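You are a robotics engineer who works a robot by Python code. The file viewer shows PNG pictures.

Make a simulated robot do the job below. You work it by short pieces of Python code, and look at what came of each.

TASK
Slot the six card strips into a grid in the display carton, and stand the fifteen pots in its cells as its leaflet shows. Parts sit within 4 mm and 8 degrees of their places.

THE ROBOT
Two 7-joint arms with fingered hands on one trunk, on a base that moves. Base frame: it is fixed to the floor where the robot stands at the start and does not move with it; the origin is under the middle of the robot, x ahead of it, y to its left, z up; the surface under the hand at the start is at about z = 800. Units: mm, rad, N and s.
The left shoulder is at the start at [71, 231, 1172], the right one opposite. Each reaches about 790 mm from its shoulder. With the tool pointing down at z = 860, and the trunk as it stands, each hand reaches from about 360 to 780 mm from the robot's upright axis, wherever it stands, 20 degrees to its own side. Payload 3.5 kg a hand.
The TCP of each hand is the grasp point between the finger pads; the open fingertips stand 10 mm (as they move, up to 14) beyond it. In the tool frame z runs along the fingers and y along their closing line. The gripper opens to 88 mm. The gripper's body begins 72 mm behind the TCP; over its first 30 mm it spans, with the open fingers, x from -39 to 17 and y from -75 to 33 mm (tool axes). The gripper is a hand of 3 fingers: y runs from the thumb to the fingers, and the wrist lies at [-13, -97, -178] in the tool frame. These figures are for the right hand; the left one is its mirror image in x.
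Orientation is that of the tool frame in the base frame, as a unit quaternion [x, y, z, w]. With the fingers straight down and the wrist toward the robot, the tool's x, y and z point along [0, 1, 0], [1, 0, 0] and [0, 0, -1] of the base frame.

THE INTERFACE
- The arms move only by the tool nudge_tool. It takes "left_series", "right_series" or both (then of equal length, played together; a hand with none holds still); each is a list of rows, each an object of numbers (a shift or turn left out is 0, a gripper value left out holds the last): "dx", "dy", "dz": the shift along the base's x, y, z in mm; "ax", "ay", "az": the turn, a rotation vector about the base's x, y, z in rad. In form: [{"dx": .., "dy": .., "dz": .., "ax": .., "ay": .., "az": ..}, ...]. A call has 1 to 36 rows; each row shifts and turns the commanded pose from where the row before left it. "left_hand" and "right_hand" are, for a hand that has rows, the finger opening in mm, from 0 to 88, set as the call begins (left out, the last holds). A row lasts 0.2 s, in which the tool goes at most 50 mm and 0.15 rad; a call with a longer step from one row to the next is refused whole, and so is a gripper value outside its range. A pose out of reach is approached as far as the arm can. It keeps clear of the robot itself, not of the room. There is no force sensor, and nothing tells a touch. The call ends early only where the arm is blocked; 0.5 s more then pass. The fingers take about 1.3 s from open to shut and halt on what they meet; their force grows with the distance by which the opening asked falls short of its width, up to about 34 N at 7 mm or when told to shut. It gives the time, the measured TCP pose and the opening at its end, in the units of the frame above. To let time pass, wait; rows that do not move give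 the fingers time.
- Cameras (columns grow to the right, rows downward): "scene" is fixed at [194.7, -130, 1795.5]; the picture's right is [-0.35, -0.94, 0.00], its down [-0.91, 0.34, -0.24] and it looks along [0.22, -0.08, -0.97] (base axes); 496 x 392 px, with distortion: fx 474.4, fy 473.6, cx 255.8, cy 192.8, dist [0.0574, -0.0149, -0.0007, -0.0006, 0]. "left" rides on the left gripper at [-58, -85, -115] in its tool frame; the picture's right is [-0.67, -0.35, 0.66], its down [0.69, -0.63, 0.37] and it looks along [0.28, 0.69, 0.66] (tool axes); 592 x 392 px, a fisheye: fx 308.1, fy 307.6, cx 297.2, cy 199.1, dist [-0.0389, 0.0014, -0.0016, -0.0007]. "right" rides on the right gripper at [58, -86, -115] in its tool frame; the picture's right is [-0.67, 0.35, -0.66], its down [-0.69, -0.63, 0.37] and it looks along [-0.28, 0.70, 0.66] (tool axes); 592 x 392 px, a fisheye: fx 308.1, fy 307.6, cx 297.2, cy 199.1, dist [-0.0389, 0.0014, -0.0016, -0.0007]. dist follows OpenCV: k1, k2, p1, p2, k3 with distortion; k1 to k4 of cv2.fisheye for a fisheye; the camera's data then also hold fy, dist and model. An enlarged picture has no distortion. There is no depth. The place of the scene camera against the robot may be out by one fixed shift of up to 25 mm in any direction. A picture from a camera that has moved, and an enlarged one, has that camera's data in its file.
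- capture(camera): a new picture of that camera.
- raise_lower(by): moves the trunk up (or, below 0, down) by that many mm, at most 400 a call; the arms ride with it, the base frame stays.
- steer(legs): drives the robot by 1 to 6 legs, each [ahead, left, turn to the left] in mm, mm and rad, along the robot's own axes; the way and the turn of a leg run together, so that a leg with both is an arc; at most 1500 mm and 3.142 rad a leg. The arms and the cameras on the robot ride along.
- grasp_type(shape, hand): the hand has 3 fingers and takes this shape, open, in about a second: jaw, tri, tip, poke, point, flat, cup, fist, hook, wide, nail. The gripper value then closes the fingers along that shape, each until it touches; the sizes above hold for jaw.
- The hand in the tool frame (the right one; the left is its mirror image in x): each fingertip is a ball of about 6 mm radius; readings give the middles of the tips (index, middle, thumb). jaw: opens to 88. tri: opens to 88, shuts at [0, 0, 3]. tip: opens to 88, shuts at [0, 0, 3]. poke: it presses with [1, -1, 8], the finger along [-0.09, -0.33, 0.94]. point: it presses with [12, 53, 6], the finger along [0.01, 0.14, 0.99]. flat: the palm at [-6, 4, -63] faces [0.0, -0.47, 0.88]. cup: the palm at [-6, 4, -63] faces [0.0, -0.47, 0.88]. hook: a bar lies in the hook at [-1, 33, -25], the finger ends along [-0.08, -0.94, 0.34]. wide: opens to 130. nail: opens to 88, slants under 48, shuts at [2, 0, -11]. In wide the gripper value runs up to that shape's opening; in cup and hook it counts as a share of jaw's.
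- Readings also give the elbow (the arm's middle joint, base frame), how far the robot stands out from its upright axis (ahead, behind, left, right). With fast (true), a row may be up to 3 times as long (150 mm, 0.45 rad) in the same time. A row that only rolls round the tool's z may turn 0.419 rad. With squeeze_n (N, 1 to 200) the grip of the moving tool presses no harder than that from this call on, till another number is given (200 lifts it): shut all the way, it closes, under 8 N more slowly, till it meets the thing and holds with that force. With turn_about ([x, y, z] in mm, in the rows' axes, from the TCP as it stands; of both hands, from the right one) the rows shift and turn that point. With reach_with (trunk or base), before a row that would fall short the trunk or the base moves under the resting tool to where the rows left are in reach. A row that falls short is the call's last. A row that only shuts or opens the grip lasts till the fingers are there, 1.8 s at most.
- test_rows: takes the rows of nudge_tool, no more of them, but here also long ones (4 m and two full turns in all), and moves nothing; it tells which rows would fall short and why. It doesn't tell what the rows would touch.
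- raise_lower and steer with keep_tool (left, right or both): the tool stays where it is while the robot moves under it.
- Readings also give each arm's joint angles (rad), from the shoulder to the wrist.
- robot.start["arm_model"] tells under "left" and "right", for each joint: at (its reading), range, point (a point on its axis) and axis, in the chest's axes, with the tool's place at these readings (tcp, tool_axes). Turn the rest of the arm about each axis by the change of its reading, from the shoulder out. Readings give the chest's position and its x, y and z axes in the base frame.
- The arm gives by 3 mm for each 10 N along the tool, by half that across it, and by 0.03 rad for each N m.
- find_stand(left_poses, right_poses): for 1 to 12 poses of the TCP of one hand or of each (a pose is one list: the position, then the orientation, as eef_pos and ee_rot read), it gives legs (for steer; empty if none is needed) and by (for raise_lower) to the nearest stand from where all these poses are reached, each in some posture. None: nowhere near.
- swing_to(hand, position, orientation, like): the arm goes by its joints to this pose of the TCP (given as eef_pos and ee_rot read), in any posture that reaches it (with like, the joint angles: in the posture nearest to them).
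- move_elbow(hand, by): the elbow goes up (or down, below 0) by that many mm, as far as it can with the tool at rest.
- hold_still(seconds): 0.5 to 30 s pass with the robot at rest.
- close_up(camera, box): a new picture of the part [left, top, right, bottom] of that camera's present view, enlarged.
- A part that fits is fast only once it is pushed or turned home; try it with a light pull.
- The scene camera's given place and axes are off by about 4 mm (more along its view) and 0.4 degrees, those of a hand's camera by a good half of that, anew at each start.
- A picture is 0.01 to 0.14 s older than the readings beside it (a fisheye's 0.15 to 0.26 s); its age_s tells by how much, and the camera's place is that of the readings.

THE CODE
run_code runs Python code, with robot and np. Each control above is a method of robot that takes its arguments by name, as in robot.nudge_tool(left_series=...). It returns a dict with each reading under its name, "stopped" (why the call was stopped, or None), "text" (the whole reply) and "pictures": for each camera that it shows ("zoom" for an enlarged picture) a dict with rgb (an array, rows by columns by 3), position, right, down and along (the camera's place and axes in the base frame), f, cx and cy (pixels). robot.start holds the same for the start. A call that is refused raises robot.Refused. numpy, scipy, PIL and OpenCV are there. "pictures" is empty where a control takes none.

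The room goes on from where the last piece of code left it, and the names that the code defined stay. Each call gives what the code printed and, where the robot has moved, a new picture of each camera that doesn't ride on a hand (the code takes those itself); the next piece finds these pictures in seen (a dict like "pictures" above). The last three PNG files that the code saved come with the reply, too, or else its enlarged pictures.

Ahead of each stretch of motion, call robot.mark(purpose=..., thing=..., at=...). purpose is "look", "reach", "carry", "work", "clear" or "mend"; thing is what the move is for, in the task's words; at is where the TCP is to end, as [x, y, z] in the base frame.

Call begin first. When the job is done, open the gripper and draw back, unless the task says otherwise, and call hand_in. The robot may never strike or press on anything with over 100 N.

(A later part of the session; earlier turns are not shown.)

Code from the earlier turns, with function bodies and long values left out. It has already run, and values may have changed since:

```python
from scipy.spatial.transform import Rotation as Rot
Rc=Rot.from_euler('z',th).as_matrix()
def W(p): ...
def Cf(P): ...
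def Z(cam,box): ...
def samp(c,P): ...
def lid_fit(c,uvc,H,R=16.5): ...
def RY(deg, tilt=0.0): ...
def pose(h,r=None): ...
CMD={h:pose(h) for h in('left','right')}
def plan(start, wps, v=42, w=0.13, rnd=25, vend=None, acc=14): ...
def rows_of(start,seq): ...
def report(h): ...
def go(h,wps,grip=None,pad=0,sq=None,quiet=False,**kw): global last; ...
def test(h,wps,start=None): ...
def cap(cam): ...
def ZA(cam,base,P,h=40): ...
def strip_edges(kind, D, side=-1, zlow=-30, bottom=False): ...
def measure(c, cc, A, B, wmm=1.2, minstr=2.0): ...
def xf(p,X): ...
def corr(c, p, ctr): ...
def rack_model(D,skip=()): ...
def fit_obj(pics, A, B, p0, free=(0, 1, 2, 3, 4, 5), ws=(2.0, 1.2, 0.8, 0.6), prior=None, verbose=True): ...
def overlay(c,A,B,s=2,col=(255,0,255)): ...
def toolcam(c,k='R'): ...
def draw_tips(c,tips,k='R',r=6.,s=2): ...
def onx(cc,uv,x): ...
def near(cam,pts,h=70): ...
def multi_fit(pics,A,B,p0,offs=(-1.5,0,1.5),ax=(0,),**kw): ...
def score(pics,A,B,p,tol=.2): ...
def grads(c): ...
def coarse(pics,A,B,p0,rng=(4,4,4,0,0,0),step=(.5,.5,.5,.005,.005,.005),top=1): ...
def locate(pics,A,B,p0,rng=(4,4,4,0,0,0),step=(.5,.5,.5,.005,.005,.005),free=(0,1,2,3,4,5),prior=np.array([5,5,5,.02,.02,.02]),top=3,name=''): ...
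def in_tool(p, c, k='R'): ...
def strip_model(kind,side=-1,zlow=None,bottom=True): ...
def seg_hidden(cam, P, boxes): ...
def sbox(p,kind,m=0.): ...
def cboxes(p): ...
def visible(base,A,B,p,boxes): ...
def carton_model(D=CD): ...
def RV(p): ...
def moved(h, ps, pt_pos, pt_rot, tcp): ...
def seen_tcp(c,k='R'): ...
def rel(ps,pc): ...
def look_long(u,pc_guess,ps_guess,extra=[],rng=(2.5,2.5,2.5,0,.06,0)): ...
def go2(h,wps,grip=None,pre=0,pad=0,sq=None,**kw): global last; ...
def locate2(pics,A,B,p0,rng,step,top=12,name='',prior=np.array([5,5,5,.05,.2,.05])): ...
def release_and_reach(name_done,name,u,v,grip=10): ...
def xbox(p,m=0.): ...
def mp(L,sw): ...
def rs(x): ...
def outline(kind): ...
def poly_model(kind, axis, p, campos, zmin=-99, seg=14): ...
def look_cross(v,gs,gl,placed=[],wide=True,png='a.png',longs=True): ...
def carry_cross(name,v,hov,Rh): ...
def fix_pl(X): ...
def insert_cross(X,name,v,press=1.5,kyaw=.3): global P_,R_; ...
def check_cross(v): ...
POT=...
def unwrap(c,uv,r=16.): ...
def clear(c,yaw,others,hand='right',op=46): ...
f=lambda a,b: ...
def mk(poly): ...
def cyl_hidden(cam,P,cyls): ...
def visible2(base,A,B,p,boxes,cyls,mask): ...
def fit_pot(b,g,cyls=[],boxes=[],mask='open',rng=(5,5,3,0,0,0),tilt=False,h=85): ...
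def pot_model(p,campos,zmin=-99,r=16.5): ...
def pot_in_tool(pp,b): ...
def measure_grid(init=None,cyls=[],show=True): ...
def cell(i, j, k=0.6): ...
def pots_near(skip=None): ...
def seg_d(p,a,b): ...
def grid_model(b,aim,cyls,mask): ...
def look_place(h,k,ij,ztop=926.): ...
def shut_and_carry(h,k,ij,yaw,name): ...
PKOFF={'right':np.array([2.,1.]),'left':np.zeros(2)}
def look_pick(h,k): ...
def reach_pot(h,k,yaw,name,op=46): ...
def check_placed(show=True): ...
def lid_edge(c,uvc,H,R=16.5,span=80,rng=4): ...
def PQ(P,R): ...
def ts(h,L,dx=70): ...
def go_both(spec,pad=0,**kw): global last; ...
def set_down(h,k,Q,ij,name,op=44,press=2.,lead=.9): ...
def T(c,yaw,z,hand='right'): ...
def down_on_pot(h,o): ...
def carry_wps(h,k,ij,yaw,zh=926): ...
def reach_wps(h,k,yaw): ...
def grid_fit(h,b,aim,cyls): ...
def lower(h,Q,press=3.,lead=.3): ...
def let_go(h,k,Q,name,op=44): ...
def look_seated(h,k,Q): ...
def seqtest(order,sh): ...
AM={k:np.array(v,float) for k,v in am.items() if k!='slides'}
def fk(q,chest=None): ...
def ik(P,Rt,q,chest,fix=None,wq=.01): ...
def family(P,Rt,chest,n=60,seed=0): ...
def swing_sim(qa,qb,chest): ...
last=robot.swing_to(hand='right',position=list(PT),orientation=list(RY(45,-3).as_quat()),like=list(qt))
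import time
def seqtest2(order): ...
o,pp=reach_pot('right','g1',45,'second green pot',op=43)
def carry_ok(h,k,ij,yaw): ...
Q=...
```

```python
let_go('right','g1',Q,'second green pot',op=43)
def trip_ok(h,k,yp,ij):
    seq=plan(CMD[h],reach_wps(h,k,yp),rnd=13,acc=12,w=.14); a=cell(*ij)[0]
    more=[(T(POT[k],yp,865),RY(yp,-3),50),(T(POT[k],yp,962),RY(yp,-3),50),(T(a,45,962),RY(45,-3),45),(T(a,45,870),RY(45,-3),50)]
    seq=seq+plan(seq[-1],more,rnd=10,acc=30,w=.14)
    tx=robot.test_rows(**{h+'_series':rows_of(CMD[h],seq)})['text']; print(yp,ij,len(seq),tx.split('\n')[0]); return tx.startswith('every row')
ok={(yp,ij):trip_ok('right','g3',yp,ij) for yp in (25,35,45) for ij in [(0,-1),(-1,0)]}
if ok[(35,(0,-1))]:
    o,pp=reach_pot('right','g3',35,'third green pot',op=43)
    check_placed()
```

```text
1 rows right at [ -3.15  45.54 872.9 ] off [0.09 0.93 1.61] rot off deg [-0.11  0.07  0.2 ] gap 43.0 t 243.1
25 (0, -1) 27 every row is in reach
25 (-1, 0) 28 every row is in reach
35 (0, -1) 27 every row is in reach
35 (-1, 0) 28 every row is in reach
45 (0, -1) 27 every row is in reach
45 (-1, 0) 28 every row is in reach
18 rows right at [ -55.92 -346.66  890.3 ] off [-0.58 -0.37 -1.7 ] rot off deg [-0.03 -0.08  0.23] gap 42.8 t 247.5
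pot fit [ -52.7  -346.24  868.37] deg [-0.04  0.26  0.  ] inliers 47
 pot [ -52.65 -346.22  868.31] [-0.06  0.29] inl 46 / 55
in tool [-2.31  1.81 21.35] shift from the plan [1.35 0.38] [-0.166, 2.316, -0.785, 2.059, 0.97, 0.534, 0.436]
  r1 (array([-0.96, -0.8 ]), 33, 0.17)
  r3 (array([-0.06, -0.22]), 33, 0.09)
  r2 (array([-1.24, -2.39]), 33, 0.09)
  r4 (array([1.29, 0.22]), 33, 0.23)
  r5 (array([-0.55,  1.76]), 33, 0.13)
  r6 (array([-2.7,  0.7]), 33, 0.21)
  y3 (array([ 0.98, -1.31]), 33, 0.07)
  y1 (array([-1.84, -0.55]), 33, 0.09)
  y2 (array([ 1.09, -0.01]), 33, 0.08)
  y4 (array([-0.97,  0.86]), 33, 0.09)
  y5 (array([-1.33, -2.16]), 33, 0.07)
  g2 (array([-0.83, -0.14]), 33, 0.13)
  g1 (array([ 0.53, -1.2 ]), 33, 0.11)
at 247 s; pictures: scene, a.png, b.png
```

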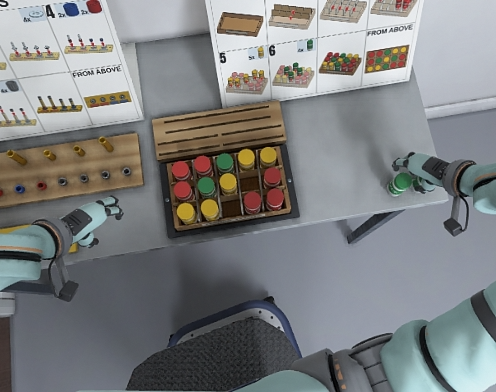

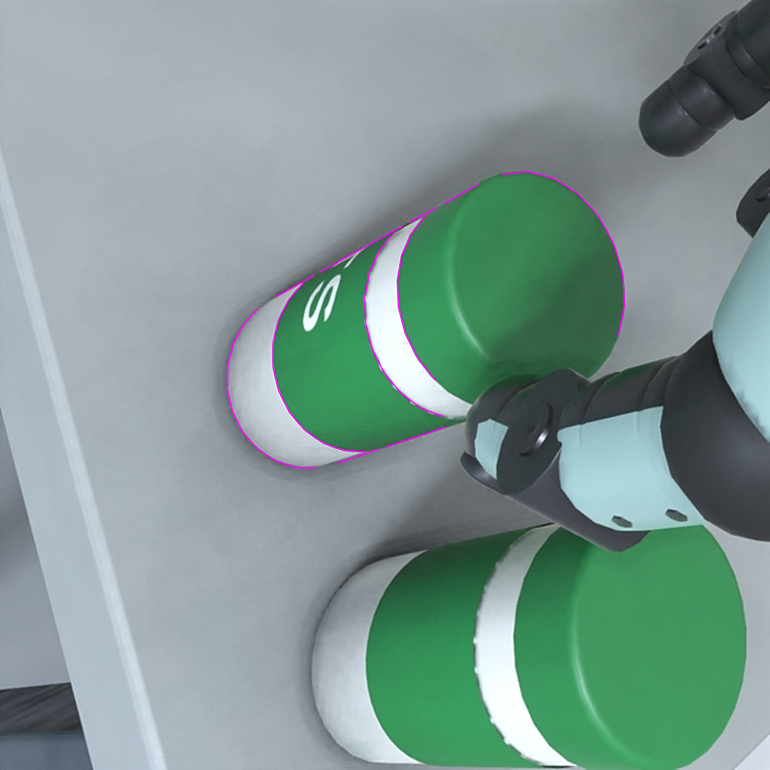

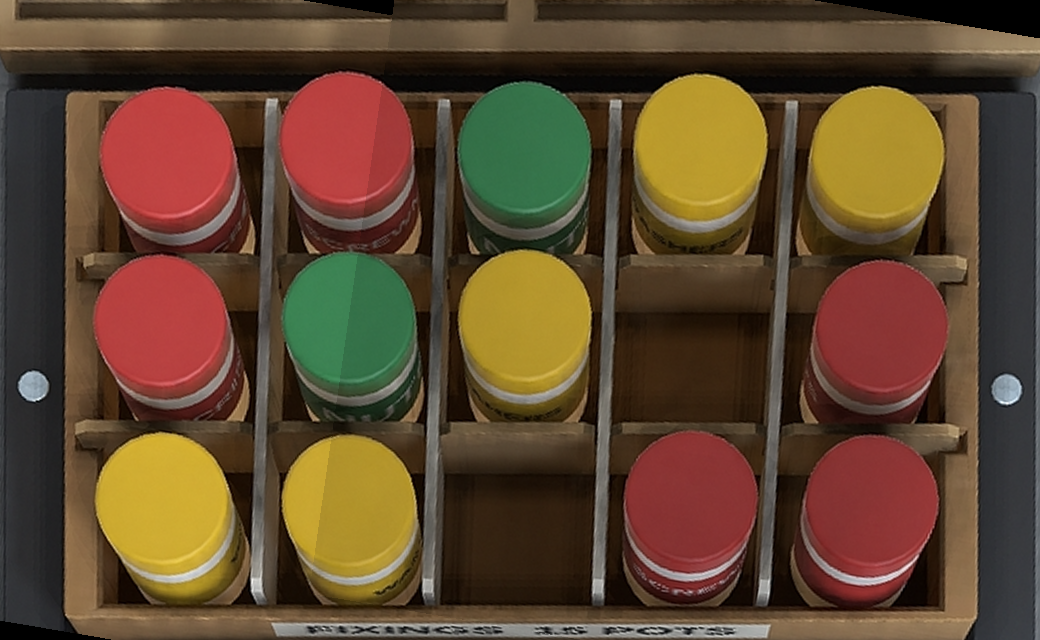

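```python
down_on_pot('right',o)
print(last['right_joint angles'])
if carry_ok('right','g3',(0,-1),45):
    Q=shut_and_carry('right','g3',(0,-1),45,'third green pot')
```

```text
shift [  2.27   0.6  -24.57] z 867.4311353554417
4 rows right at [ -52.09 -344.88  866.6 ] off [ 0.98  0.8  -0.83] rot off deg [-0.13 -0.04  0.16] gap 42.8 t 249.4
[-0.197, 2.215, -0.728, 2.023, 0.967, 0.456, 0.433]
every row is in reach
right fingertips at the last pose, as now bent (base frame): [[456.0, -179.0, 868.0], [433.0, -203.0, 910.0], [410.0, -210.0, 866.0]]
1 rows right at [ -51.99 -344.86  866.3 ] off [ 1.08  0.82 -1.13] rot off deg [-0.09  0.07  0.23] gap 27.6 t 250.9
17 rows right at [ -2.41 -45.12 926.3 ] off [ 1.   -0.49  0.3 ] rot off deg [-0.03 -0.07  0.04] gap 28.0 t 254.7
[-0.911, 2.478, 0.73, 2.206, 0.791, -0.398, 1.497] [[1.2, 18.2, 3.2], [-6.7, -1.7, -48.7], [0.9, -21.2, 2.5]]
pot fit [ -2.09 -42.71 929.07] deg [-0.99 -0.55  0.  ] inliers 31
 pot [ -1.61 -42.61 928.46] [-1.   -0.38] inl 33 / 41
 grid fit [ -0.11 -43.88 849.51] deg [0.07 0.12 0.07] inliers 140
 foot - aim [-1.02  0.02  6.97] grid off [-0.07  0.09 -1.29] n 78 in tool (array([ 1.18,  1.99, -1.91]), array([-0.02, -0.06,  1.  ]))
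at 255 s; pictures: scene, a.png
```

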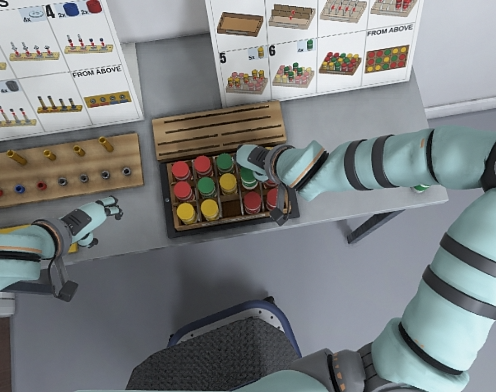

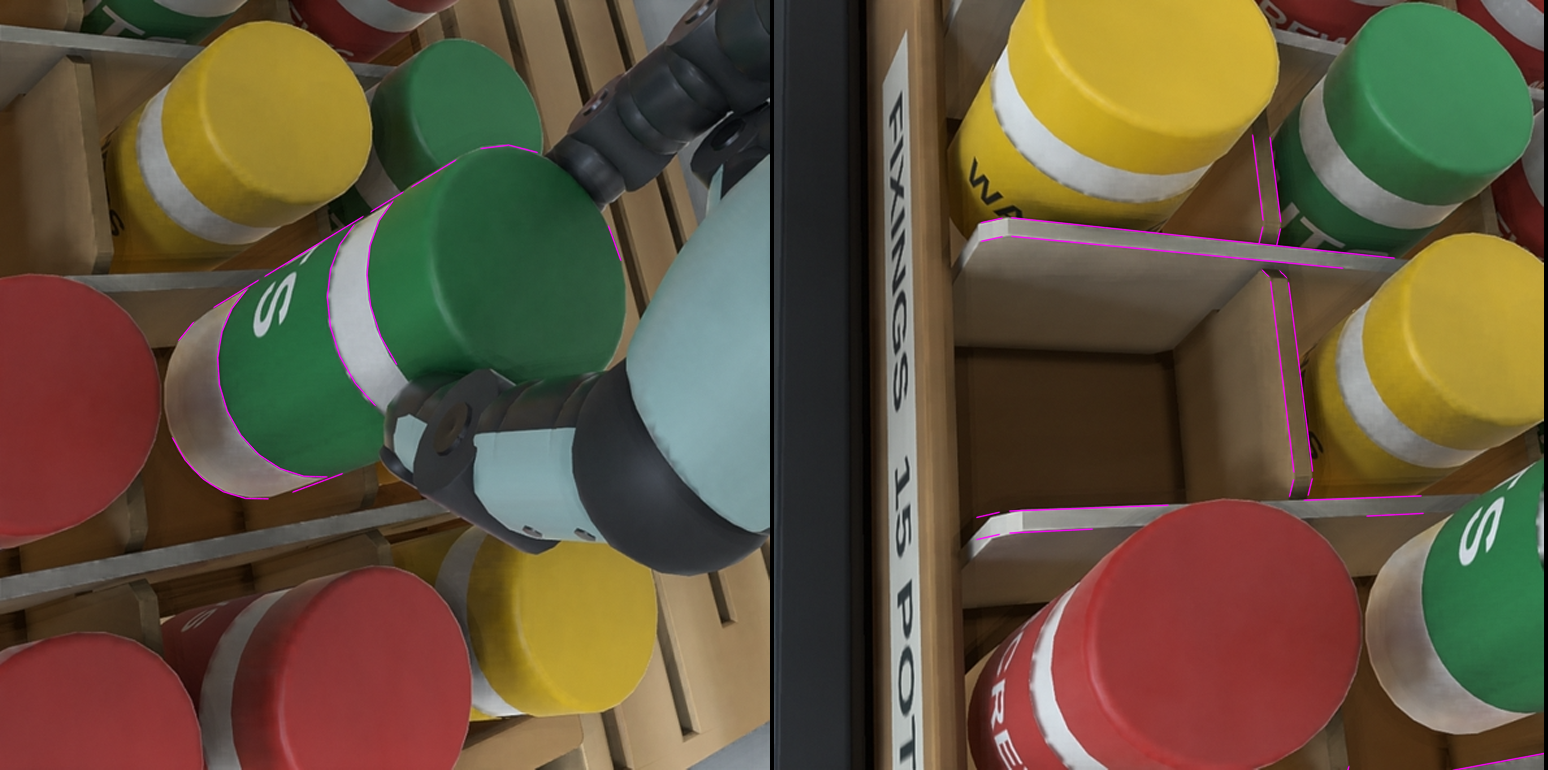

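```python
tx=test('right',[(CMD['right'][0]+[1.5,.5,-55],CMD['right'][1])]); print(tx)
if tx.startswith('every'):
    lower('right',Q,lead=1.1); print(last['right_joint angles'])
    e=look_seated('right','g3',Q)
```

```text
every row is in reach
right fingertips at the last pose, as now bent (base frame): [[449.0, -183.0, 869.0], [435.0, -202.0, 920.0], [417.0, -204.0, 868.0]]
8 rows right at [ -0.85 -42.68 873.1 ] off [0.76 1.2  1.07] rot off deg [-0.1  -0.29  0.04] gap 28.2 t 256.3
[-1.166, 2.555, 0.817, 2.122, 0.438, -0.438, 1.78]
pot fit [  0.44 -39.75 878.47] deg [-1.01 -0.39  0.  ] inliers 5
 pot [ -1.36 -40.56 880.6 ] [-1.03 -0.39] inl 6 / 7
 grid fit [  0.08 -43.17 850.99] deg [0.06 0.08 0.14] inliers 79
 seated: foot - aim [-0.94  1.32  1.62] top - aim [-1.44  2.6 ] by the hover fit [ 0.13  2.13 -1.65]
at 256 s; pictures: scene, c.png
```

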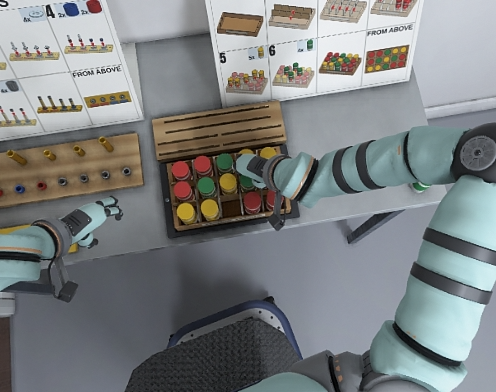

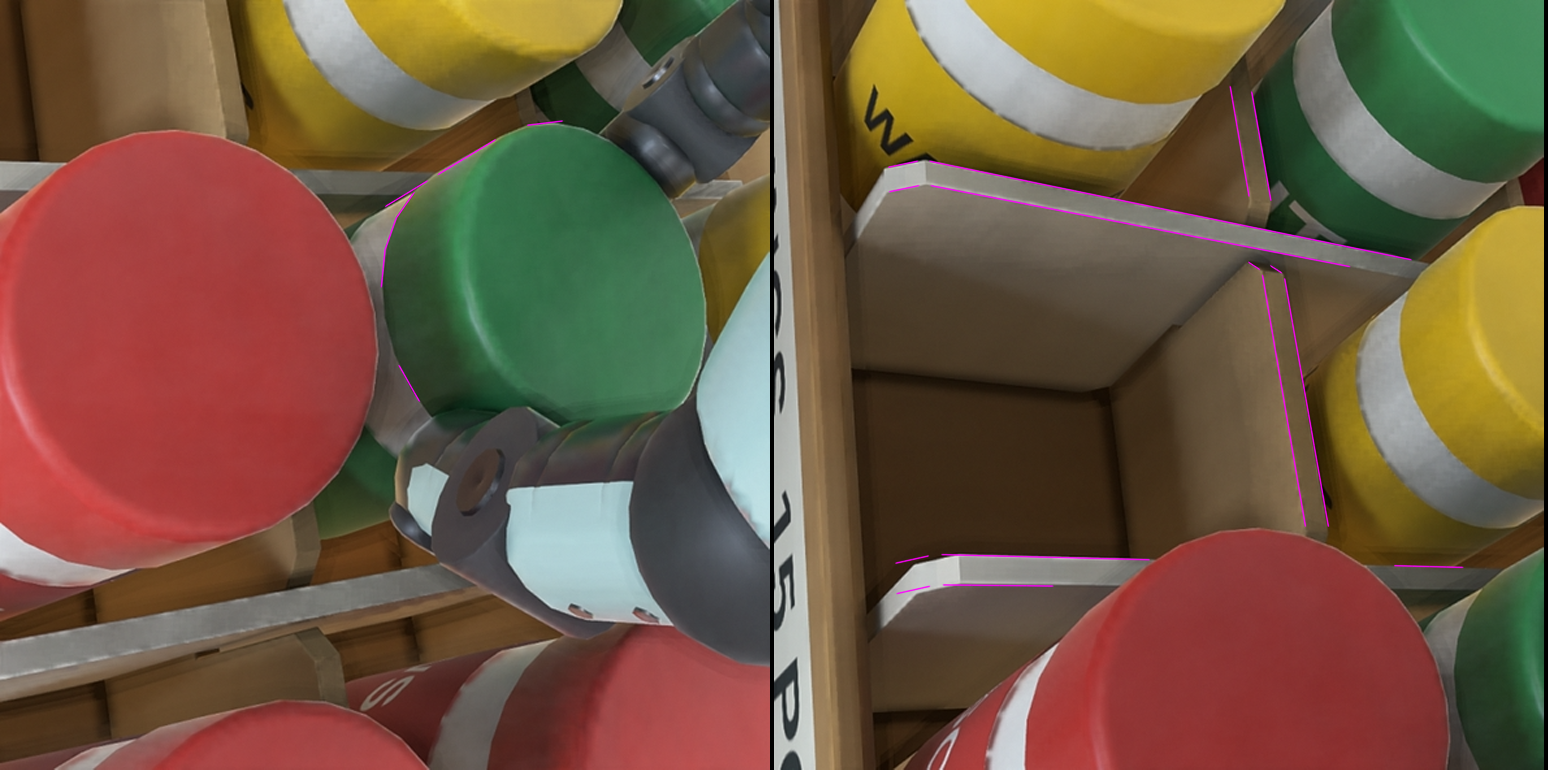

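```python
let_go('right','g3',Q,'third green pot',op=43)
ok={yp:trip_ok('right','g4',yp,(-1,0)) for yp in (-15,0,15,25,35,45,60,75,90)}
CH=(np.array(last['chest position']),np.array(last['chest axes'])); print(CH,last['right_joint angles'])
for yp in (0,35,70):
    print(yp); print(family(T(POT['g4'],yp,892),RY(yp,-3),CH,n=40))
```

```text
houlder); short by 31.0 mm and 0.0 rad; another posture of the arm reaches the last pose; with reach_with the robot looks for a place from which the rows are in reach)
(array([  16.4,   -0.5, 1151.8]), array([[ 0.99,  0.  , -0.14],
       [-0.  ,  1.  ,  0.  ],
       [ 0.14, -0.  ,  0.99]])) [-1.178, 2.555, 0.82, 2.117, 0.433, -0.438, 1.782]
0
[[  -0.05    0.45    0.94    2.14    1.47   -2.02    0.42   19.64 -391.13  888.45    0.37]
 [   0.61    0.15    1.43    2.16    1.5    -2.83    0.3   207.26 -295.18  888.75    0.03]
 [  -0.26    0.63    0.81    2.13    1.45   -1.7     0.45  -34.   -433.07  932.21    0.38]
 [  -0.54    0.92    0.69    2.12    1.41   -1.27    0.52  -76.13 -482.71 1019.66    0.4 ]
 [  -0.65    1.03    0.67    2.11    1.38   -1.11    0.55  -81.28 -497.4  1058.12    0.4 ]
 [   1.68    0.51    2.25    2.14   -0.14   -2.01   -1.55  368.8  -308.65 1164.52    0.31]
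 [   2.06    2.5    -2.44    2.12    1.25   -0.61    0.58  -59.64 -501.61 1174.71    0.06]
 [   1.77    0.58    2.31    2.13   -0.27   -1.88   -1.7   363.68 -321.55 1194.9     0.26]
 [   1.51    2.29   -2.14    2.15    0.87   -0.29    1.02  -13.16 -509.12 1251.12    0.28]
 [   1.16    2.23   -1.88    2.16    0.42   -0.2     1.53   10.72 -506.76 1275.68    0.33]
 [   0.8     2.22   -1.59    2.16   -0.16   -0.19    2.18   33.19 -502.09 1293.96    0.35]
 [   0.62    2.22   -1.44    2.16   -0.41   -0.21    2.49   45.14 -498.74 1302.12    0.35]
 [   0.22    2.25   -1.13    2.15   -0.76   -0.3     2.98   73.8  -488.7  1317.93    0.02]
 [  -0.1     2.32   -0.9     2.14   -0.9    -0.43   -3.    105.81 -474.88 1329.98    0.01]
 [  -0.11    2.33   -0.89    2.14   -0.9    -0.44   -2.99  107.32 -474.17 1330.41    0.02]
 [   0.64    0.15    1.46    2.16    2.04    2.86    0.84  214.92 -292.58  892.49    0.  ]
 [  -0.25    0.62    0.81    2.13   -2.74    1.72    2.54  -31.45 -430.93  929.35    0.12]
 [  -0.36    0.74    0.76    2.13   -2.61    1.54    2.71  -54.18 -453.09  961.7     0.25]
 [  -0.42    0.79    0.73    2.12   -2.55    1.45    2.79  -62.95 -463.25  979.33    0.21]
 [  -0.53    0.92    0.69    2.12   -2.44    1.27    2.95  -75.93 -482.57 1019.21    0.05]
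 [  -0.56    0.94    0.69    2.12   -2.42    1.24    2.98  -77.42 -485.63 1026.48    0.02]
 [  -0.57    0.96    0.68    2.12   -2.41    1.21    3.    -78.45 -487.99 1032.33    0.  ]
 [  -0.85    1.23    0.66    2.1    -2.26    0.84   -2.95  -75.99 -515.03 1124.21    0.05]
 [  -1.02    1.35    0.7     2.09   -2.23    0.66   -2.77  -62.84 -521.58 1168.61    0.14]
 [   1.73    0.55    2.28    2.14    1.67    1.95    0.25  366.71 -315.04 1179.92    0.29]
 [   1.42    2.27   -2.07    2.15   -2.5     0.26   -2.13   -6.36 -508.75 1258.73    0.3 ]
 [   1.18    2.24   -1.89    2.16   -2.8     0.2    -1.75    9.73 -506.92 1274.77    0.06]
 [   2.97    1.54    2.26    2.07    2.03    0.47   -0.17  114.27 -485.17 1334.57    0.  ]
 [   2.82    1.49    2.34    2.08    1.95    0.56   -0.09  135.18 -477.35 1339.54    0.15]
 [   2.52    1.31    2.46    2.09    1.83    0.81    0.04  194.76 -451.23 1342.64    0.1 ]]
35
[[   0.19    0.46    1.11    1.89    2.13   -2.69    0.23   91.52 -395.16  890.76    0.17]
 [  -0.02    0.59    0.96    1.88    1.98   -2.22    0.     33.2  -427.84  912.19    0.63]
 [  -0.39    0.92    0.73    1.86    1.97   -1.52   -0.24  -44.14 -487.83 1004.13    0.65]
 [  -0.54    1.07    0.67    1.86    2.02   -1.27   -0.34  -56.41 -505.68 1051.52    0.61]
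 [  -0.56    1.09    0.67    1.86    2.03   -1.24   -0.35  -57.22 -507.74 1058.13    0.59]
 [   2.34    2.57   -2.51    1.84    2.15   -0.97   -0.61  -47.96 -502.74 1129.93    0.  ]
 [   1.72    0.72    2.29    1.88   -0.49   -2.15   -1.93  348.21 -361.95 1192.28    0.28]
 [   1.85    0.83    2.36    1.87   -0.74   -1.9    -2.11  331.85 -380.11 1231.95    0.2 ]
 [   0.87    2.15   -1.65    1.9    -2.86   -0.49   -1.73   42.33 -510.94 1278.3     0.  ]
 [   0.74    2.15   -1.55    1.9    -2.77   -0.5    -1.8    48.17 -509.47 1282.5     0.09]
 [   0.48    2.16   -1.33    1.9    -2.59   -0.52   -1.93   61.28 -505.63 1290.89    0.28]
 [   2.71    1.54    2.42    1.82   -1.92   -0.75   -2.36  139.52 -486.31 1322.3     0.15]
 [  -0.07    0.64    0.92    1.88   -2.62    2.11    1.65   18.91 -437.04  921.6     0.24]
 [  -0.28    0.82    0.79    1.87   -2.24    1.72    1.92  -27.27 -471.48  970.98    0.63]
 [  -0.35    0.88    0.75    1.87   -2.12    1.6     1.98  -38.32 -481.81  990.97    0.65]
 [  -0.64    1.17    0.65    1.85   -1.68    1.12    2.12  -58.38 -515.25 1085.4     0.51]
 [  -0.66    1.19    0.64    1.85   -1.65    1.08    2.13  -58.19 -516.84 1092.12    0.49]
 [   1.43    0.51    2.09    1.89    0.92    2.86   -0.65  353.9  -333.06 1097.41    0.  ]
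 [   1.43    0.51    2.09    1.89    0.92    2.86   -0.65  353.9  -333.06 1097.41    0.  ]
 [   1.44    0.51    2.1     1.89    0.94    2.83   -0.62  354.26 -333.59 1099.89    0.03]
 [  -0.88    1.37    0.64    1.84   -1.33    0.82    2.1   -47.32 -527.01 1153.77    0.27]
 [   1.52    2.21   -2.16    1.88   -0.51    0.52    1.57    9.28 -516.35 1247.89    0.36]
 [   1.96    0.94    2.42    1.86    1.18    1.69   -0.12  311.03 -397.59 1262.19    0.15]
 [   0.6     2.15   -1.43    1.9     0.21    0.51    1.01   55.32 -507.5  1287.18    0.41]
 [   0.49    2.16   -1.34    1.9     0.29    0.52    0.95   60.94 -505.78 1290.62    0.41]
 [   2.95    1.62    2.29    1.81    0.67    0.64    0.55  109.92 -496.47 1314.92    0.02]
 [   2.93    1.61    2.3     1.81    0.68    0.65    0.54  111.47 -495.97 1315.41    0.04]]
70
[[  -0.01    0.83    0.78    1.6     2.44   -2.43   -0.33   46.36 -476.37  960.11    0.42]
 [  -0.38    1.24    0.5     1.57    2.49   -1.65   -0.86   -2.01 -527.77 1074.64    0.37]
 [  -0.38    1.25    0.5     1.57    2.5    -1.65   -0.86   -2.08 -528.13 1076.08    0.37]
 [  -0.41    1.28    0.48    1.57    2.52   -1.6    -0.9    -2.3  -530.54 1086.59    0.34]
 [   1.68    0.77    2.3     1.6    -0.74   -2.29   -2.17  340.91 -377.48 1185.31    0.27]
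 [   1.71    0.79    2.32    1.6    -0.81   -2.23   -2.21  338.59 -380.47 1192.62    0.25]
 [   0.19    2.02   -0.95    1.61   -2.86   -1.08   -1.8    84.78 -519.38 1258.32    0.  ]
 [   0.19    2.02   -0.95    1.61   -2.86   -1.08   -1.8    84.78 -519.38 1258.32    0.  ]
 [   0.06    2.03   -0.84    1.6    -2.83   -1.08   -1.82   87.94 -518.   1260.48    0.03]
 [   2.89    1.8     2.57    1.52   -2.83   -1.07   -1.89  100.57 -515.41 1269.94    0.  ]
 [  -0.39    2.11   -0.49    1.57   -2.64   -1.1    -1.94  108.6  -508.48 1272.38    0.23]
 [  -0.03    0.85    0.76    1.6    -2.51    2.39    0.98   42.44 -479.48  964.33    0.35]
 [  -0.21    1.04    0.62    1.58   -2.03    1.97    1.21   10.68 -508.03 1015.71    0.84]
 [  -0.29    1.14    0.56    1.58   -1.83    1.8     1.27    1.98 -519.2  1044.98    0.86]
 [  -0.48    1.36    0.45    1.57   -1.43    1.49    1.28   -0.68 -534.95 1110.67    0.67]
 [  -0.53    1.42    0.42    1.56   -1.33    1.43    1.27    1.88 -537.02 1126.76    0.62]
 [   1.52    0.64    2.15    1.61    0.57    2.75   -1.04  348.57 -360.6  1132.67    0.11]
 [   1.52    0.64    2.16    1.61    0.57    2.74   -1.03  348.56 -360.79 1133.4     0.12]
 [  -0.64    1.53    0.39    1.56   -1.12    1.31    1.21   10.96 -538.96 1159.16    0.51]
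 [   1.61    0.71    2.24    1.6     0.7     2.46   -0.81  345.95 -369.46 1163.03    0.33]
 [   1.9     2.06   -2.48    1.59   -0.69    1.12    0.95   54.95 -527.29 1229.95    0.08]
 [   1.67    2.03   -2.29    1.6    -0.61    1.11    0.91   61.29 -526.39 1237.26    0.28]
 [   1.87    0.94    2.45    1.59    0.73    1.9    -0.44  313.72 -404.73 1239.71    0.11]
 [   0.49    2.01   -1.22    1.62   -0.37    1.08    0.79   79.29 -521.7  1254.15    0.56]
 [   0.45    2.01   -1.18    1.61   -0.36    1.08    0.79   79.9  -521.46 1254.61    0.55]
 [   2.97    1.81    2.51    1.52   -0.3     1.07    0.7    96.55 -516.6  1267.11    0.  ]
 [   2.02    1.11    2.57    1.58    0.65    1.62   -0.25  278.28 -430.78 1273.46    0.  ]]
at 258 s; pictures: scene
```

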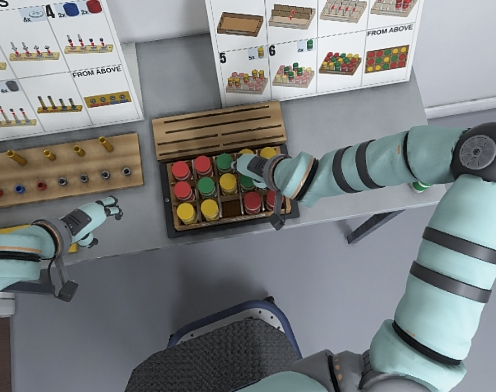

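```python
def trip(h,k,yp,ij,yc=45):
    seq=plan(CMD[h],reach_wps(h,k,yp),rnd=13,acc=12,w=.14); a=cell(*ij)[0]; n1=len(seq)
    more=[(T(POT[k],yp,865),RY(yp,-3),50),(T(POT[k],yp,962),RY(yp,-3),50),(T(a,yc,962),RY(yc,-3),45),(T(a,yc,870),RY(yc,-3),50)]
    seq=seq+plan(seq[-1],more,rnd=10,acc=30,w=.14)
    try: tx=robot.test_rows(**{h+'_series':rows_of(CMD[h],seq)})['text']
    except Exception as e: tx=str(e)
    print(yp,yc,n1,len(seq),tx.split('\n')[0][:130]); return tx.startswith('every row')
report('right')
for yp in (-15,0,15,25,35,45,60,75,90): trip('right','g4',yp,(-1,0))
for yp in (60,90): trip('right','g4',yp,(-1,0),135)
for yp in (0,15): trip('right','g4',yp,(-1,0),25)
```

```text
right at [ -0.11 -45.38 871.  ] off [ 1.5  -1.51 -1.03] rot off deg [-0.03 -0.07 -0.06] gap 42.0 t 258.5
-15 45 14 28 right hand would fall short: row 28 (row 28: joint 1, 2 at its end (1 is at the shoulder); short by 31.0 mm and 0.0 rad; another p
0 45 14 28 right hand would fall short: row 28 (row 28: joint 1, 2 at its end (1 is at the shoulder); short by 31.0 mm and 0.0 rad; another p
15 45 14 28 right hand would fall short: row 28 (row 28: joint 1, 2 at its end (1 is at the shoulder); short by 31.0 mm and 0.0 rad; another p
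25 45 14 28 right hand would fall short: row 28 (row 28: joint 1, 2 at its end (1 is at the shoulder); short by 31.0 mm and 0.0 rad; another p
35 45 14 28 right hand would fall short: row 28 (row 28: joint 1, 2 at its end (1 is at the shoulder); short by 31.0 mm and 0.0 rad; another p
45 45 14 28 right hand would fall short: row 28 (row 28: joint 1, 2 at its end (1 is at the shoulder); short by 31.0 mm and 0.0 rad; another p
60 45 14 28 right hand would fall short: row 28 (row 28: joint 1, 2 at its end (1 is at the shoulder); short by 31.0 mm and 0.0 rad; another p
75 45 14 28 right hand would fall short: row 28 (row 28: joint 1, 2 at its end (1 is at the shoulder); short by 31.0 mm and 0.0 rad; another p
90 45 14 28 right hand would fall short: row 28 (row 28: joint 1, 2 at its end (1 is at the shoulder); short by 31.0 mm and 0.0 rad; another p
60 135 14 28 right hand would fall short: row 26, 27, 28 (row 26: joint 1, 2 at its end (1 is at the shoulder); short by 34.0 mm and 0.105 rad;
90 135 14 28 right hand would fall short: row 26, 27, 28 (row 26: joint 1, 2 at its end (1 is at the shoulder); short by 38.0 mm and 0.07 rad; 
0 25 14 28 right hand would fall short: row 21, 22, 23, 24, 26 (row 21: joint 2, 4 at its end (1 is at the shoulder); short by 34.0 mm and 0.
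15 25 14 28 right hand would fall short: row 21, 22, 23, 24, 25 (row 21: joint 4 at its end (1 is at the shoulder); short by 5.0 mm and 0.0 ra
at 258 s; pictures: scene
```

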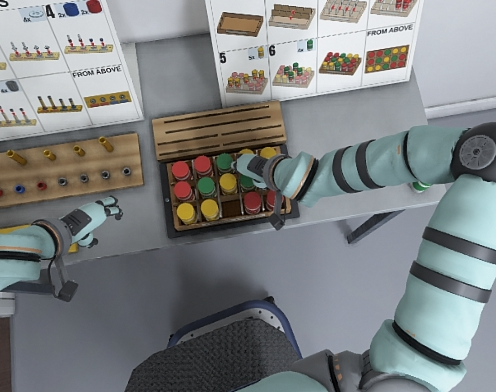

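```python
def trip_dz(k,yp,ij,dz,yc=45):
    h='right'; c=Cf(CMD[h][0]); a=cell(*ij)[0]; Z_=np.array([0,0,dz])
    w=[(W([c[0],c[1],916]),CMD[h][1],50),(T(POT[k],yp,916+dz),RY(yp,-3),50),(T(POT[k],yp,865)+Z_,RY(yp,-3),50),(T(POT[k],yp,962)+Z_,RY(yp,-3),50),(T(a,yc,962)+Z_,RY(yc,-3),45),(T(a,yc,868)+Z_,RY(yc,-3),50)]
    seq=plan(CMD[h],w,rnd=10,acc=30,w=.14)
    tx=robot.test_rows(**{h+'_series':rows_of(CMD[h],seq)})['text']; print(dz,yp,len(seq),tx.split('\n')[0][:130])
for dz in (30,50,70,90): trip_dz('g4',45,(-1,0),dz)
c=Cf(CMD['right'][0]); q1,e=ik(W([c[0],c[1],930]),CMD['right'][1],np.array([-0.911, 2.478, 0.73, 2.206, 0.791, -0.398, 1.497]),CH); print(q1,e)
for yp,j2 in ((20,1.1),(20,1.35),(35,1.2)):
    qt,e=ik(T(POT['g4'],yp,905),RY(yp,-3),np.array([-0.6,1.1,0.67,2.,1.7,-1.2,0.1]),CH,fix=(1,j2)); S_=swing_sim(q1,qt,CH)
    print(yp,qt,round(e,2),'elbow',S_[-1,5:].round(0)); print('  z',S_[:,2].round(0),'\n  u',S_[:,0].round(0),'\n  v',S_[:,1].round(0),'tilt',S_[:,3].max().round(0))
    q=qt.copy()
    pts=[T(POT['g4'],yp,z) for z in (890,865,900,930,962)]+[T(np.array(POT['g4'])*(1-s)+cell(-1,0)[0]*s,45,962) for s in np.linspace(.1,1,10)]+[T(cell(-1,0)[0],45,z) for z in (930,900,870)]
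    ys=[yp]*5+list(np.linspace(yp,45,10))+[45]*3
    for P_,y_ in zip(pts,ys): q,e=ik(P_,RY(y_,-3),q,CH,wq=.3)
    print('  least-motion end',q,round(e,2),fk(q,CH)[2].round(0))
```

```text
30 45 23 every row is in reach
50 45 23 right hand would fall short: row 19, 20, 21 (row 19: joint 2 at its end (1 is at the shoulder); short by 39.0 mm and 0.0 rad; anot
70 45 23 right hand would fall short: row 19, 20, 21, 22, 23 (row 19: joint 2, 7 at its end (1 is at the shoulder); short by 20.0 mm and 0.
90 45 23 right hand would fall short: row 19, 20, 21, 22, 23 (row 19: joint 2, 7 at its end (1 is at the shoulder); short by 9.0 mm and 0.0
[-0.93  2.49  0.73  2.19  0.78 -0.38  1.5 ] 2.8229680259304376e-06
20 [-0.67  1.1   0.72  1.98  1.8  -1.08 -0.01] 0.0 elbow [ -74. -507. 1076.]
  z [930. 951. 967. 979. 984. 984. 977. 964. 947. 927. 905.] 
  u [ -2.  30.  51.  62.  62.  54.  38.  17.  -7. -33. -58.] 
  v [ -44.  -88. -137. -188. -237. -283. -323. -355. -378. -393. -398.] tilt 15.0
  least-motion end [-1.15  2.57  0.86  2.29  0.47 -0.61  1.89] 24.61 [ 252. -423. 1263.]
20 [-1.    1.35  0.74  1.97  1.89 -0.67 -0.15] 0.0 elbow [ -62. -522. 1167.]
  z [930. 937. 942. 944. 944. 941. 937. 930. 923. 914. 905.] 
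  u [ -2.  18.  32.  39.  39.  34.  23.   8. -12. -34. -58.] 
  v [ -44.  -81. -122. -163. -205. -245. -283. -317. -348. -375. -398.] tilt 7.0
  least-motion end [-1.15  2.57  0.86  2.29  0.47 -0.61  1.89] 24.61 [ 252. -423. 1263.]
35 [-0.69  1.2   0.69  1.86  2.1  -1.1  -0.41] 0.0 elbow [ -59. -518. 1099.]
  z [930. 948. 962. 971. 975. 973. 965. 953. 939. 922. 905.] 
  u [ -2.  32.  54.  64.  63.  53.  36.  14. -10. -35. -58.] 
  v [ -44.  -91. -143. -195. -246. -291. -330. -360. -381. -394. -398.] tilt 14.0
  least-motion end [-1.15  2.57  0.86  2.29  0.47 -0.61  1.89] 24.61 [ 252. -423. 1263.]
at 258 s; pictures: scene
```

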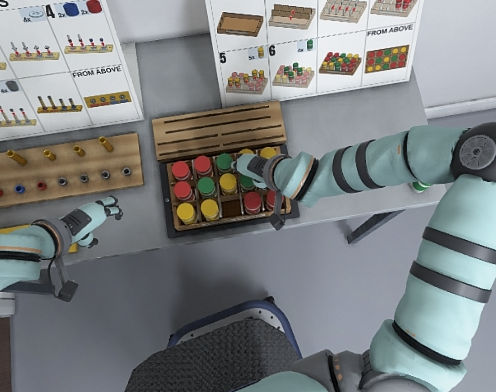

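```python
lo,hi=AM['range'].T
def jac(q):
    p,R_,_=fk(q,CH); J=[]
    for i in range(7):
        d=q.copy(); d[i]+=1e-5; p2,R2,_=fk(d,CH); J.append(np.r_[(p2-p)/1e-5,(R2*R_.inv()).as_rotvec()/1e-5*300])
    return np.array(J).T,p,R_
def follow(q,path,step=8.):
    q=np.array(q,float); P0,R0,_=fk(q,CH); mm=9
    for P1,R1 in path:
        n=max(int(np.linalg.norm(P1-P0)/step),1); rv=(R1*R0.inv()).as_rotvec()
        for s in np.linspace(0,1,n+1)[1:]:
            J,p,R_=jac(q); e=np.r_[P0+(P1-P0)*s-p,(Rot.from_rotvec(rv*s)*R0*R_.inv()).as_rotvec()*300]
            q=np.clip(q+J.T@np.linalg.solve(J@J.T+25*np.eye(6),e),lo,hi); mm=min(mm,np.min(np.minimum(q-lo,hi-q)))
        P0,R0=P1,R1
    return q,mm
def cpath(c,yp,ij,ze=926): a=cell(*ij)[0]; return [(T(c,yp,865),RY(yp,-3)),(T(c,yp,962),RY(yp,-3)),(T(a,45,962),RY(45,-3)),(T(a,45,ze),RY(45,-3))]
print(follow([0.478,1.77,-0.848,2.162,1.438,-0.382,0.239],cpath((-4.4,-197.1),45,(0,1))),'real [1.04,1.052,-0.942,2.243,1.237,-1.372,1.216]')
print(follow([-0.197,2.215,-0.728,2.023,0.967,0.456,0.433],cpath((-54,-346.6),35,(0,-1))),'real [-0.911,2.478,0.73,2.206,0.791,-0.398,1.497]')
print(follow([0.67,1.475,-0.677,1.578,2.061,-0.871,-0.262],cpath((132.5,-240.9),45,(1,0))),'real [1.0,1.182,-0.888,2.133,1.328,-1.189,0.955]')
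for yp in (15,45):
    F=family(T(POT['g4'],yp,900),RY(yp,-3),CH,n=40,seed=1); keep=[]
    for f_ in F:
        if f_[10]>.15 and all(np.abs(f_[:7]-k_[:7]).max()>.25 for k_ in keep): keep.append(f_)
    for f_ in keep:
        q,mm=follow(f_[:7],cpath(POT['g4'],yp,(-1,0),870)); S_=swing_sim(q1,f_[:7],CH)
        print(yp,f_[:7],int(f_[9]),'->',q,'m',round(mm,2),'swing zmin,max',S_[:,2].min().round(),S_[:,2].max().round(),'tilt',S_[:,3].max().round())
```

```text
(array([ 1.01,  1.04, -0.92,  2.24,  1.23, -1.39,  1.2 ]), np.float64(0.17051013111226077)) real [1.04,1.052,-0.942,2.243,1.237,-1.372,1.216]
(array([-1.01,  2.45,  0.82,  2.19,  0.84, -0.43,  1.42]), np.float64(0.0)) real [-0.911,2.478,0.73,2.206,0.791,-0.398,1.497]
(array([ 0.99,  1.17, -0.9 ,  2.12,  1.31, -1.17,  0.95]), np.float64(0.37180066303981674)) real [1.0,1.182,-0.888,2.133,1.328,-1.189,0.955]
15 [-0.67  1.08  0.7   2.02  1.68 -1.06  0.12] 1071 -> [-1.15  2.57  0.92  2.25  0.48 -0.69  1.94] m 0.0 swing zmin,max 900.0 984.0 tilt 15.0
15 [ 1.51  0.46  2.12  2.05  0.15 -2.48 -1.29] 1113 -> [ 2.27 -0.4   2.57  2.44  0.05 -1.79 -1.62] m 0.0 swing zmin,max 900.0 1574.0 tilt 114.0
15 [-0.85  1.24  0.7   2.01  1.7  -0.81  0.08] 1128 -> [-1.15  2.57  0.96  2.26  0.51 -0.71  1.9 ] m 0.0 swing zmin,max 900.0 959.0 tilt 10.0
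15 [ 1.72  0.61  2.25  2.04 -0.28 -2.11 -1.71] 1184 -> [ 2.27 -0.4   2.57  2.44  0.05 -1.79 -1.62] m 0.0 swing zmin,max 900.0 1630.0 tilt 130.0
15 [ 1.87  0.75  2.33  2.03 -0.54 -1.84 -1.95] 1234 -> [ 2.27 -0.4   2.57  2.44  0.05 -1.79 -1.62] m 0.0 swing zmin,max 900.0 1658.0 tilt 141.0
15 [ 0.74  2.22 -1.54  2.06 -2.34 -0.16 -2.12] 1298 -> [-1.15  2.57  0.95  2.25 -2.86  0.7  -1.58] m 0.0 swing zmin,max 900.0 1039.0 tilt 89.0
15 [ 0.48  2.23 -1.34  2.06 -1.99 -0.24 -2.38] 1309 -> [ 0.79  1.16 -0.97  2.37 -2.86  1.24 -2.61] m 0.0 swing zmin,max 900.0 1019.0 tilt 88.0
15 [ 0.1   2.28 -1.06  2.05 -1.69 -0.38 -2.51] 1323 -> [-0.84  2.57  0.35  2.3  -0.27 -0.74 -3.  ] m 0.0 swing zmin,max 900.0 991.0 tilt 86.0
15 [-0.22  2.37 -0.86  2.04 -1.49 -0.56 -2.52] 1333 -> [-0.84  2.57  0.35  2.3  -0.27 -0.74 -3.  ] m 0.0 swing zmin,max 900.0 966.0 tilt 84.0
15 [-0.3   0.74  0.82  2.03 -2.45  1.66  2.33] 956 -> [ 0.4   0.77 -0.46  2.36 -2.86  1.64  3.  ] m 0.0 swing zmin,max 900.0 1088.0 tilt 33.0
15 [ 1.48  0.44  2.1   2.05  1.34  2.54 -0.1 ] 1104 -> [ 2.26 -0.4   2.57  2.44  2.07  1.8   0.41] m 0.0 swing zmin,max 900.0 1540.0 tilt 115.0
15 [1.76 0.65 2.27 2.04 1.43 2.03 0.  ] 1198 -> [ 2.26 -0.4   2.57  2.44  2.07  1.8   0.41] m 0.0 swing zmin,max 900.0 1556.0 tilt 113.0
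15 [ 1.28  2.25 -1.96  2.06 -0.75  0.16  2.29] 1269 -> [-1.08  2.57  0.73  2.26  0.29 -0.66  2.22] m 0.0 swing zmin,max 900.0 1012.0 tilt 20.0
15 [ 1.18  2.24 -1.88  2.06 -0.47  0.13  2.05] 1276 -> [-1.1   2.57  0.76  2.26  0.32 -0.66  2.18] m 0.0 swing zmin,max 900.0 1001.0 tilt 19.0
15 [ 1.05  2.23 -1.78  2.06 -0.06  0.12  1.68] 1283 -> [-1.15  2.57  0.82  2.26  0.38 -0.67  2.08] m 0.0 swing zmin,max 900.0 987.0 tilt 17.0
15 [-0.16  2.35 -0.89  2.04  1.35  0.53  0.35] 1332 -> [-0.97  2.57  0.6   2.28  2.86  0.67 -1.02] m 0.0 swing zmin,max 893.0 930.0 tilt 7.0
45 [ 0.12  0.58  1.03  1.81  2.25 -2.63  0.13] 908 -> [ 0.23  0.22 -0.15  2.34  1.12 -2.06  0.6 ] m 0.03 swing zmin,max 900.0 1115.0 tilt 28.0
45 [-0.51  1.12  0.67  1.78  2.19 -1.38 -0.5 ] 1059 -> [ 0.62  1.04 -0.76  2.37  1.04 -1.37  1.1 ] m 0.02 swing zmin,max 900.0 995.0 tilt 19.0
45 [-0.74  1.32  0.63  1.77  2.33 -1.08 -0.71] 1128 -> [-1.15  2.57  0.97  2.26  0.52 -0.71  1.89] m 0.0 swing zmin,max 900.0 959.0 tilt 15.0
45 [ 1.63  0.67  2.21  1.81 -0.33 -2.42 -1.81] 1165 -> [ 2.27 -0.4   2.57  2.44  0.05 -1.79 -1.62] m 0.0 swing zmin,max 900.0 1631.0 tilt 123.0
45 [ 1.76  0.77  2.29  1.8  -0.64 -2.14 -2.04] 1206 -> [ 2.27 -0.4   2.57  2.44  0.05 -1.79 -1.62] m 0.0 swing zmin,max 900.0 1662.0 tilt 131.0
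45 [ 0.05  2.19 -0.97  1.81 -2.45 -0.74 -2.  ] 1300 -> [-1.15  2.57  0.94  2.25 -2.86  0.7  -1.58] m 0.0 swing zmin,max 900.0 1048.0 tilt 100.0
45 [-0.21  2.25 -0.8   1.8  -2.25 -0.81 -2.11] 1308 -> [-1.15  2.57  0.96  2.25 -2.86  0.7  -1.59] m 0.0 swing zmin,max 900.0 1024.0 tilt 98.0
45 [-0.47  2.35 -0.68  1.78 -1.99 -0.93 -2.22] 1315 -> [-1.15  2.57  0.96  2.25 -2.86  0.7  -1.6 ] m 0.0 swing zmin,max 900.0 995.0 tilt 95.0
45 [-0.33  0.95  0.74  1.79 -2.04  1.68  1.77] 1004 -> [ 0.4   0.77 -0.46  2.36 -2.86  1.64  3.  ] m 0.0 swing zmin,max 900.0 1084.0 tilt 33.0
45 [ 1.56  0.61  2.16  1.81  0.9   2.61 -0.63] 1141 -> [ 1.78 -0.4   2.23  2.51  2.05  2.14  0.5 ] m 0.0 swing zmin,max 900.0 1557.0 tilt 123.0
45 [-0.92  1.45  0.64  1.76 -1.13  0.91  1.78] 1171 -> [-1.15  2.57  1.69  2.51 -2.86  1.65  3.  ] m 0.0 swing zmin,max 900.0 988.0 tilt 22.0
45 [ 1.7   0.72  2.25  1.8   1.    2.26 -0.43] 1188 -> [ 2.26 -0.4   2.57  2.44  2.07  1.8   0.41] m 0.0 swing zmin,max 900.0 1571.0 tilt 122.0
45 [ 1.62  2.19 -2.2   1.81 -0.6   0.72  1.42] 1241 -> [ 0.4   0.77 -0.46  2.36 -2.86  1.64  3.  ] m 0.0 swing zmin,max 900.0 1042.0 tilt 23.0
45 [ 1.36  2.16 -2.01  1.82 -0.42  0.69  1.3 ] 1256 -> [ 0.4   0.77 -0.46  2.36 -2.86  1.64  3.  ] m 0.0 swing zmin,max 900.0 1019.0 tilt 20.0
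45 [ 1.11  2.14 -1.81  1.82 -0.27  0.68  1.2 ] 1266 -> [-1.06  2.57  0.71  2.27  0.26 -0.66  2.27] m 0.0 swing zmin,max 900.0 1000.0 tilt 18.0
45 [ 0.72  2.13 -1.49  1.82 -0.06  0.68  1.05] 1280 -> [-1.13  2.57  0.8   2.26  0.36 -0.67  2.11] m 0.0 swing zmin,max 900.0 973.0 tilt 14.0
45 [-0.14  2.23 -0.85  1.8   0.43  0.79  0.66] 1306 -> [-1.15  2.57  0.94  2.25  0.49 -0.7   1.92] m 0.0 swing zmin,max 900.0 930.0 tilt 3.0
45 [-0.41  2.32 -0.7   1.79  0.62  0.9   0.48] 1313 -> [-1.15  2.57  0.94  2.25  0.49 -0.7   1.92] m 0.0 swing zmin,max 889.0 930.0 tilt 3.0
at 258 s; pictures: none, as the robot has not moved
```

```python
h='right'
PT=T(POT['g4'],45,898,h)+Rc@np.r_[PKOFF[h],0]
qt,e=ik(PT,RY(45,-3),np.array([-0.45,1.03,0.7,1.78,2.15,-1.5,-0.45]),CH,fix=(1,1.02)); print(qt,e,follow(qt,cpath(POT['g4'],45,(-1,0),870)))
print(swing_sim(q1,qt,CH).round(0))
c=Cf(CMD[h][0]); Rn=CMD[h][1]
robot.mark(purpose='reach',thing='fourth green pot',at=list(T(POT['g4'],45,866,h)))
go2(h,[(W([c[0],c[1],892]),Rn,16),(W([c[0],c[1],932]),Rn,30)],rnd=13,pad=0,acc=12)
S_=swing_sim(np.array(last['right_joint angles']),qt,CH)
if S_[:,2].min()>894 and S_[1,2]>930:
    last=robot.swing_to(hand='right',position=list(PT),orientation=list(RY(45,-3).as_quat()),like=list(qt))
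    print(last['stopped']); CMD['right']=(PT.copy(),RY(45,-3)); report('right'); print(last['right_joint angles'],last['right_elbow'])
    time.sleep(.3); o,pp=look_pick('right','g4'); check_placed()
```

```text
[-0.4   1.02  0.69  1.78  2.14 -1.54 -0.41] 8.19746643481329e-08 (array([ 0.54,  0.97, -0.66,  2.36,  1.06, -1.45,  1.04]), np.float64(0.02441123352920549))
[[  -2.  -44.  930.    3.   45.  224. -432. 1296.]
 [  46.  -99.  961.   10.   40.  191. -461. 1293.]
 [  75. -161.  988.   16.   34.  157. -486. 1283.]
 [  86. -225. 1006.   20.   29.  122. -507. 1267.]
 [  81. -285. 1014.   21.   25.   89. -523. 1244.]
 [  65. -336. 1011.   21.   22.   58. -534. 1216.]
 [  42. -375.  998.   19.   22.   30. -539. 1183.]
 [  15. -400.  978.   15.   24.    7. -539. 1147.]
 [ -12. -412.  953.   11.   30.  -12. -532. 1108.]
 [ -36. -410.  925.    5.   37.  -26. -520. 1067.]
 [ -56. -397.  898.    3.   45.  -35. -503. 1027.]]
4 rows right at [ -1.58 -43.63 931.9 ] off [ 0.03  0.24 -0.1 ] rot off deg [-0.03 -0.07 -0.06] gap 42.0 t 259.7
None
right at [ -56.98 -397.12  898.6 ] off [-1.02  0.04  0.6 ] rot off deg [0.18 0.22 0.05] gap 42.0 t 262.3
[-0.419, 1.033, 0.71, 1.801, 2.152, -1.538, -0.403] [-34.3, -502.6, 1027.4]
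pot fit [ -54.28 -395.52  868.82] deg [-0.01  0.28  0.  ] inliers 52
 pot [ -54.29 -395.53  868.84] [0.   0.29] inl 51 / 60
in tool [-0.48  2.09 29.18] shift from the plan [0.31 1.97] [-0.419, 1.033, 0.71, 1.801, 2.152, -1.538, -0.403]
  r1 (array([-1.13, -0.84]), 33, 0.21)
  r3 (array([-0.15, -0.2 ]), 33, 0.11)
  r2 (array([-1.5 , -2.42]), 33, 0.25)
  r4 (array([1.27, 0.22]), 33, 0.18)
  r5 (array([-0.54,  1.76]), 33, 0.12)
  r6 (array([-2.74,  0.7 ]), 33, 0.21)
  y3 (array([ 0.95, -1.32]), 33, 0.08)
  y1 (array([-1.99, -0.62]), 33, 0.1)
  y2 (array([ 0.96, -0.09]), 33, 0.08)
  y4 (array([-0.99,  0.87]), 33, 0.1)
  y5 (array([-1.37, -2.15]), 33, 0.08)
  g2 (array([-0.89, -0.18]), 33, 0.11)
  g1 (array([ 0.53, -1.16]), 33, 0.1)
  g3 (array([-0.53,  2.05]), 33, 0.11)
at 262 s; pictures: scene, a.png, b.png
```

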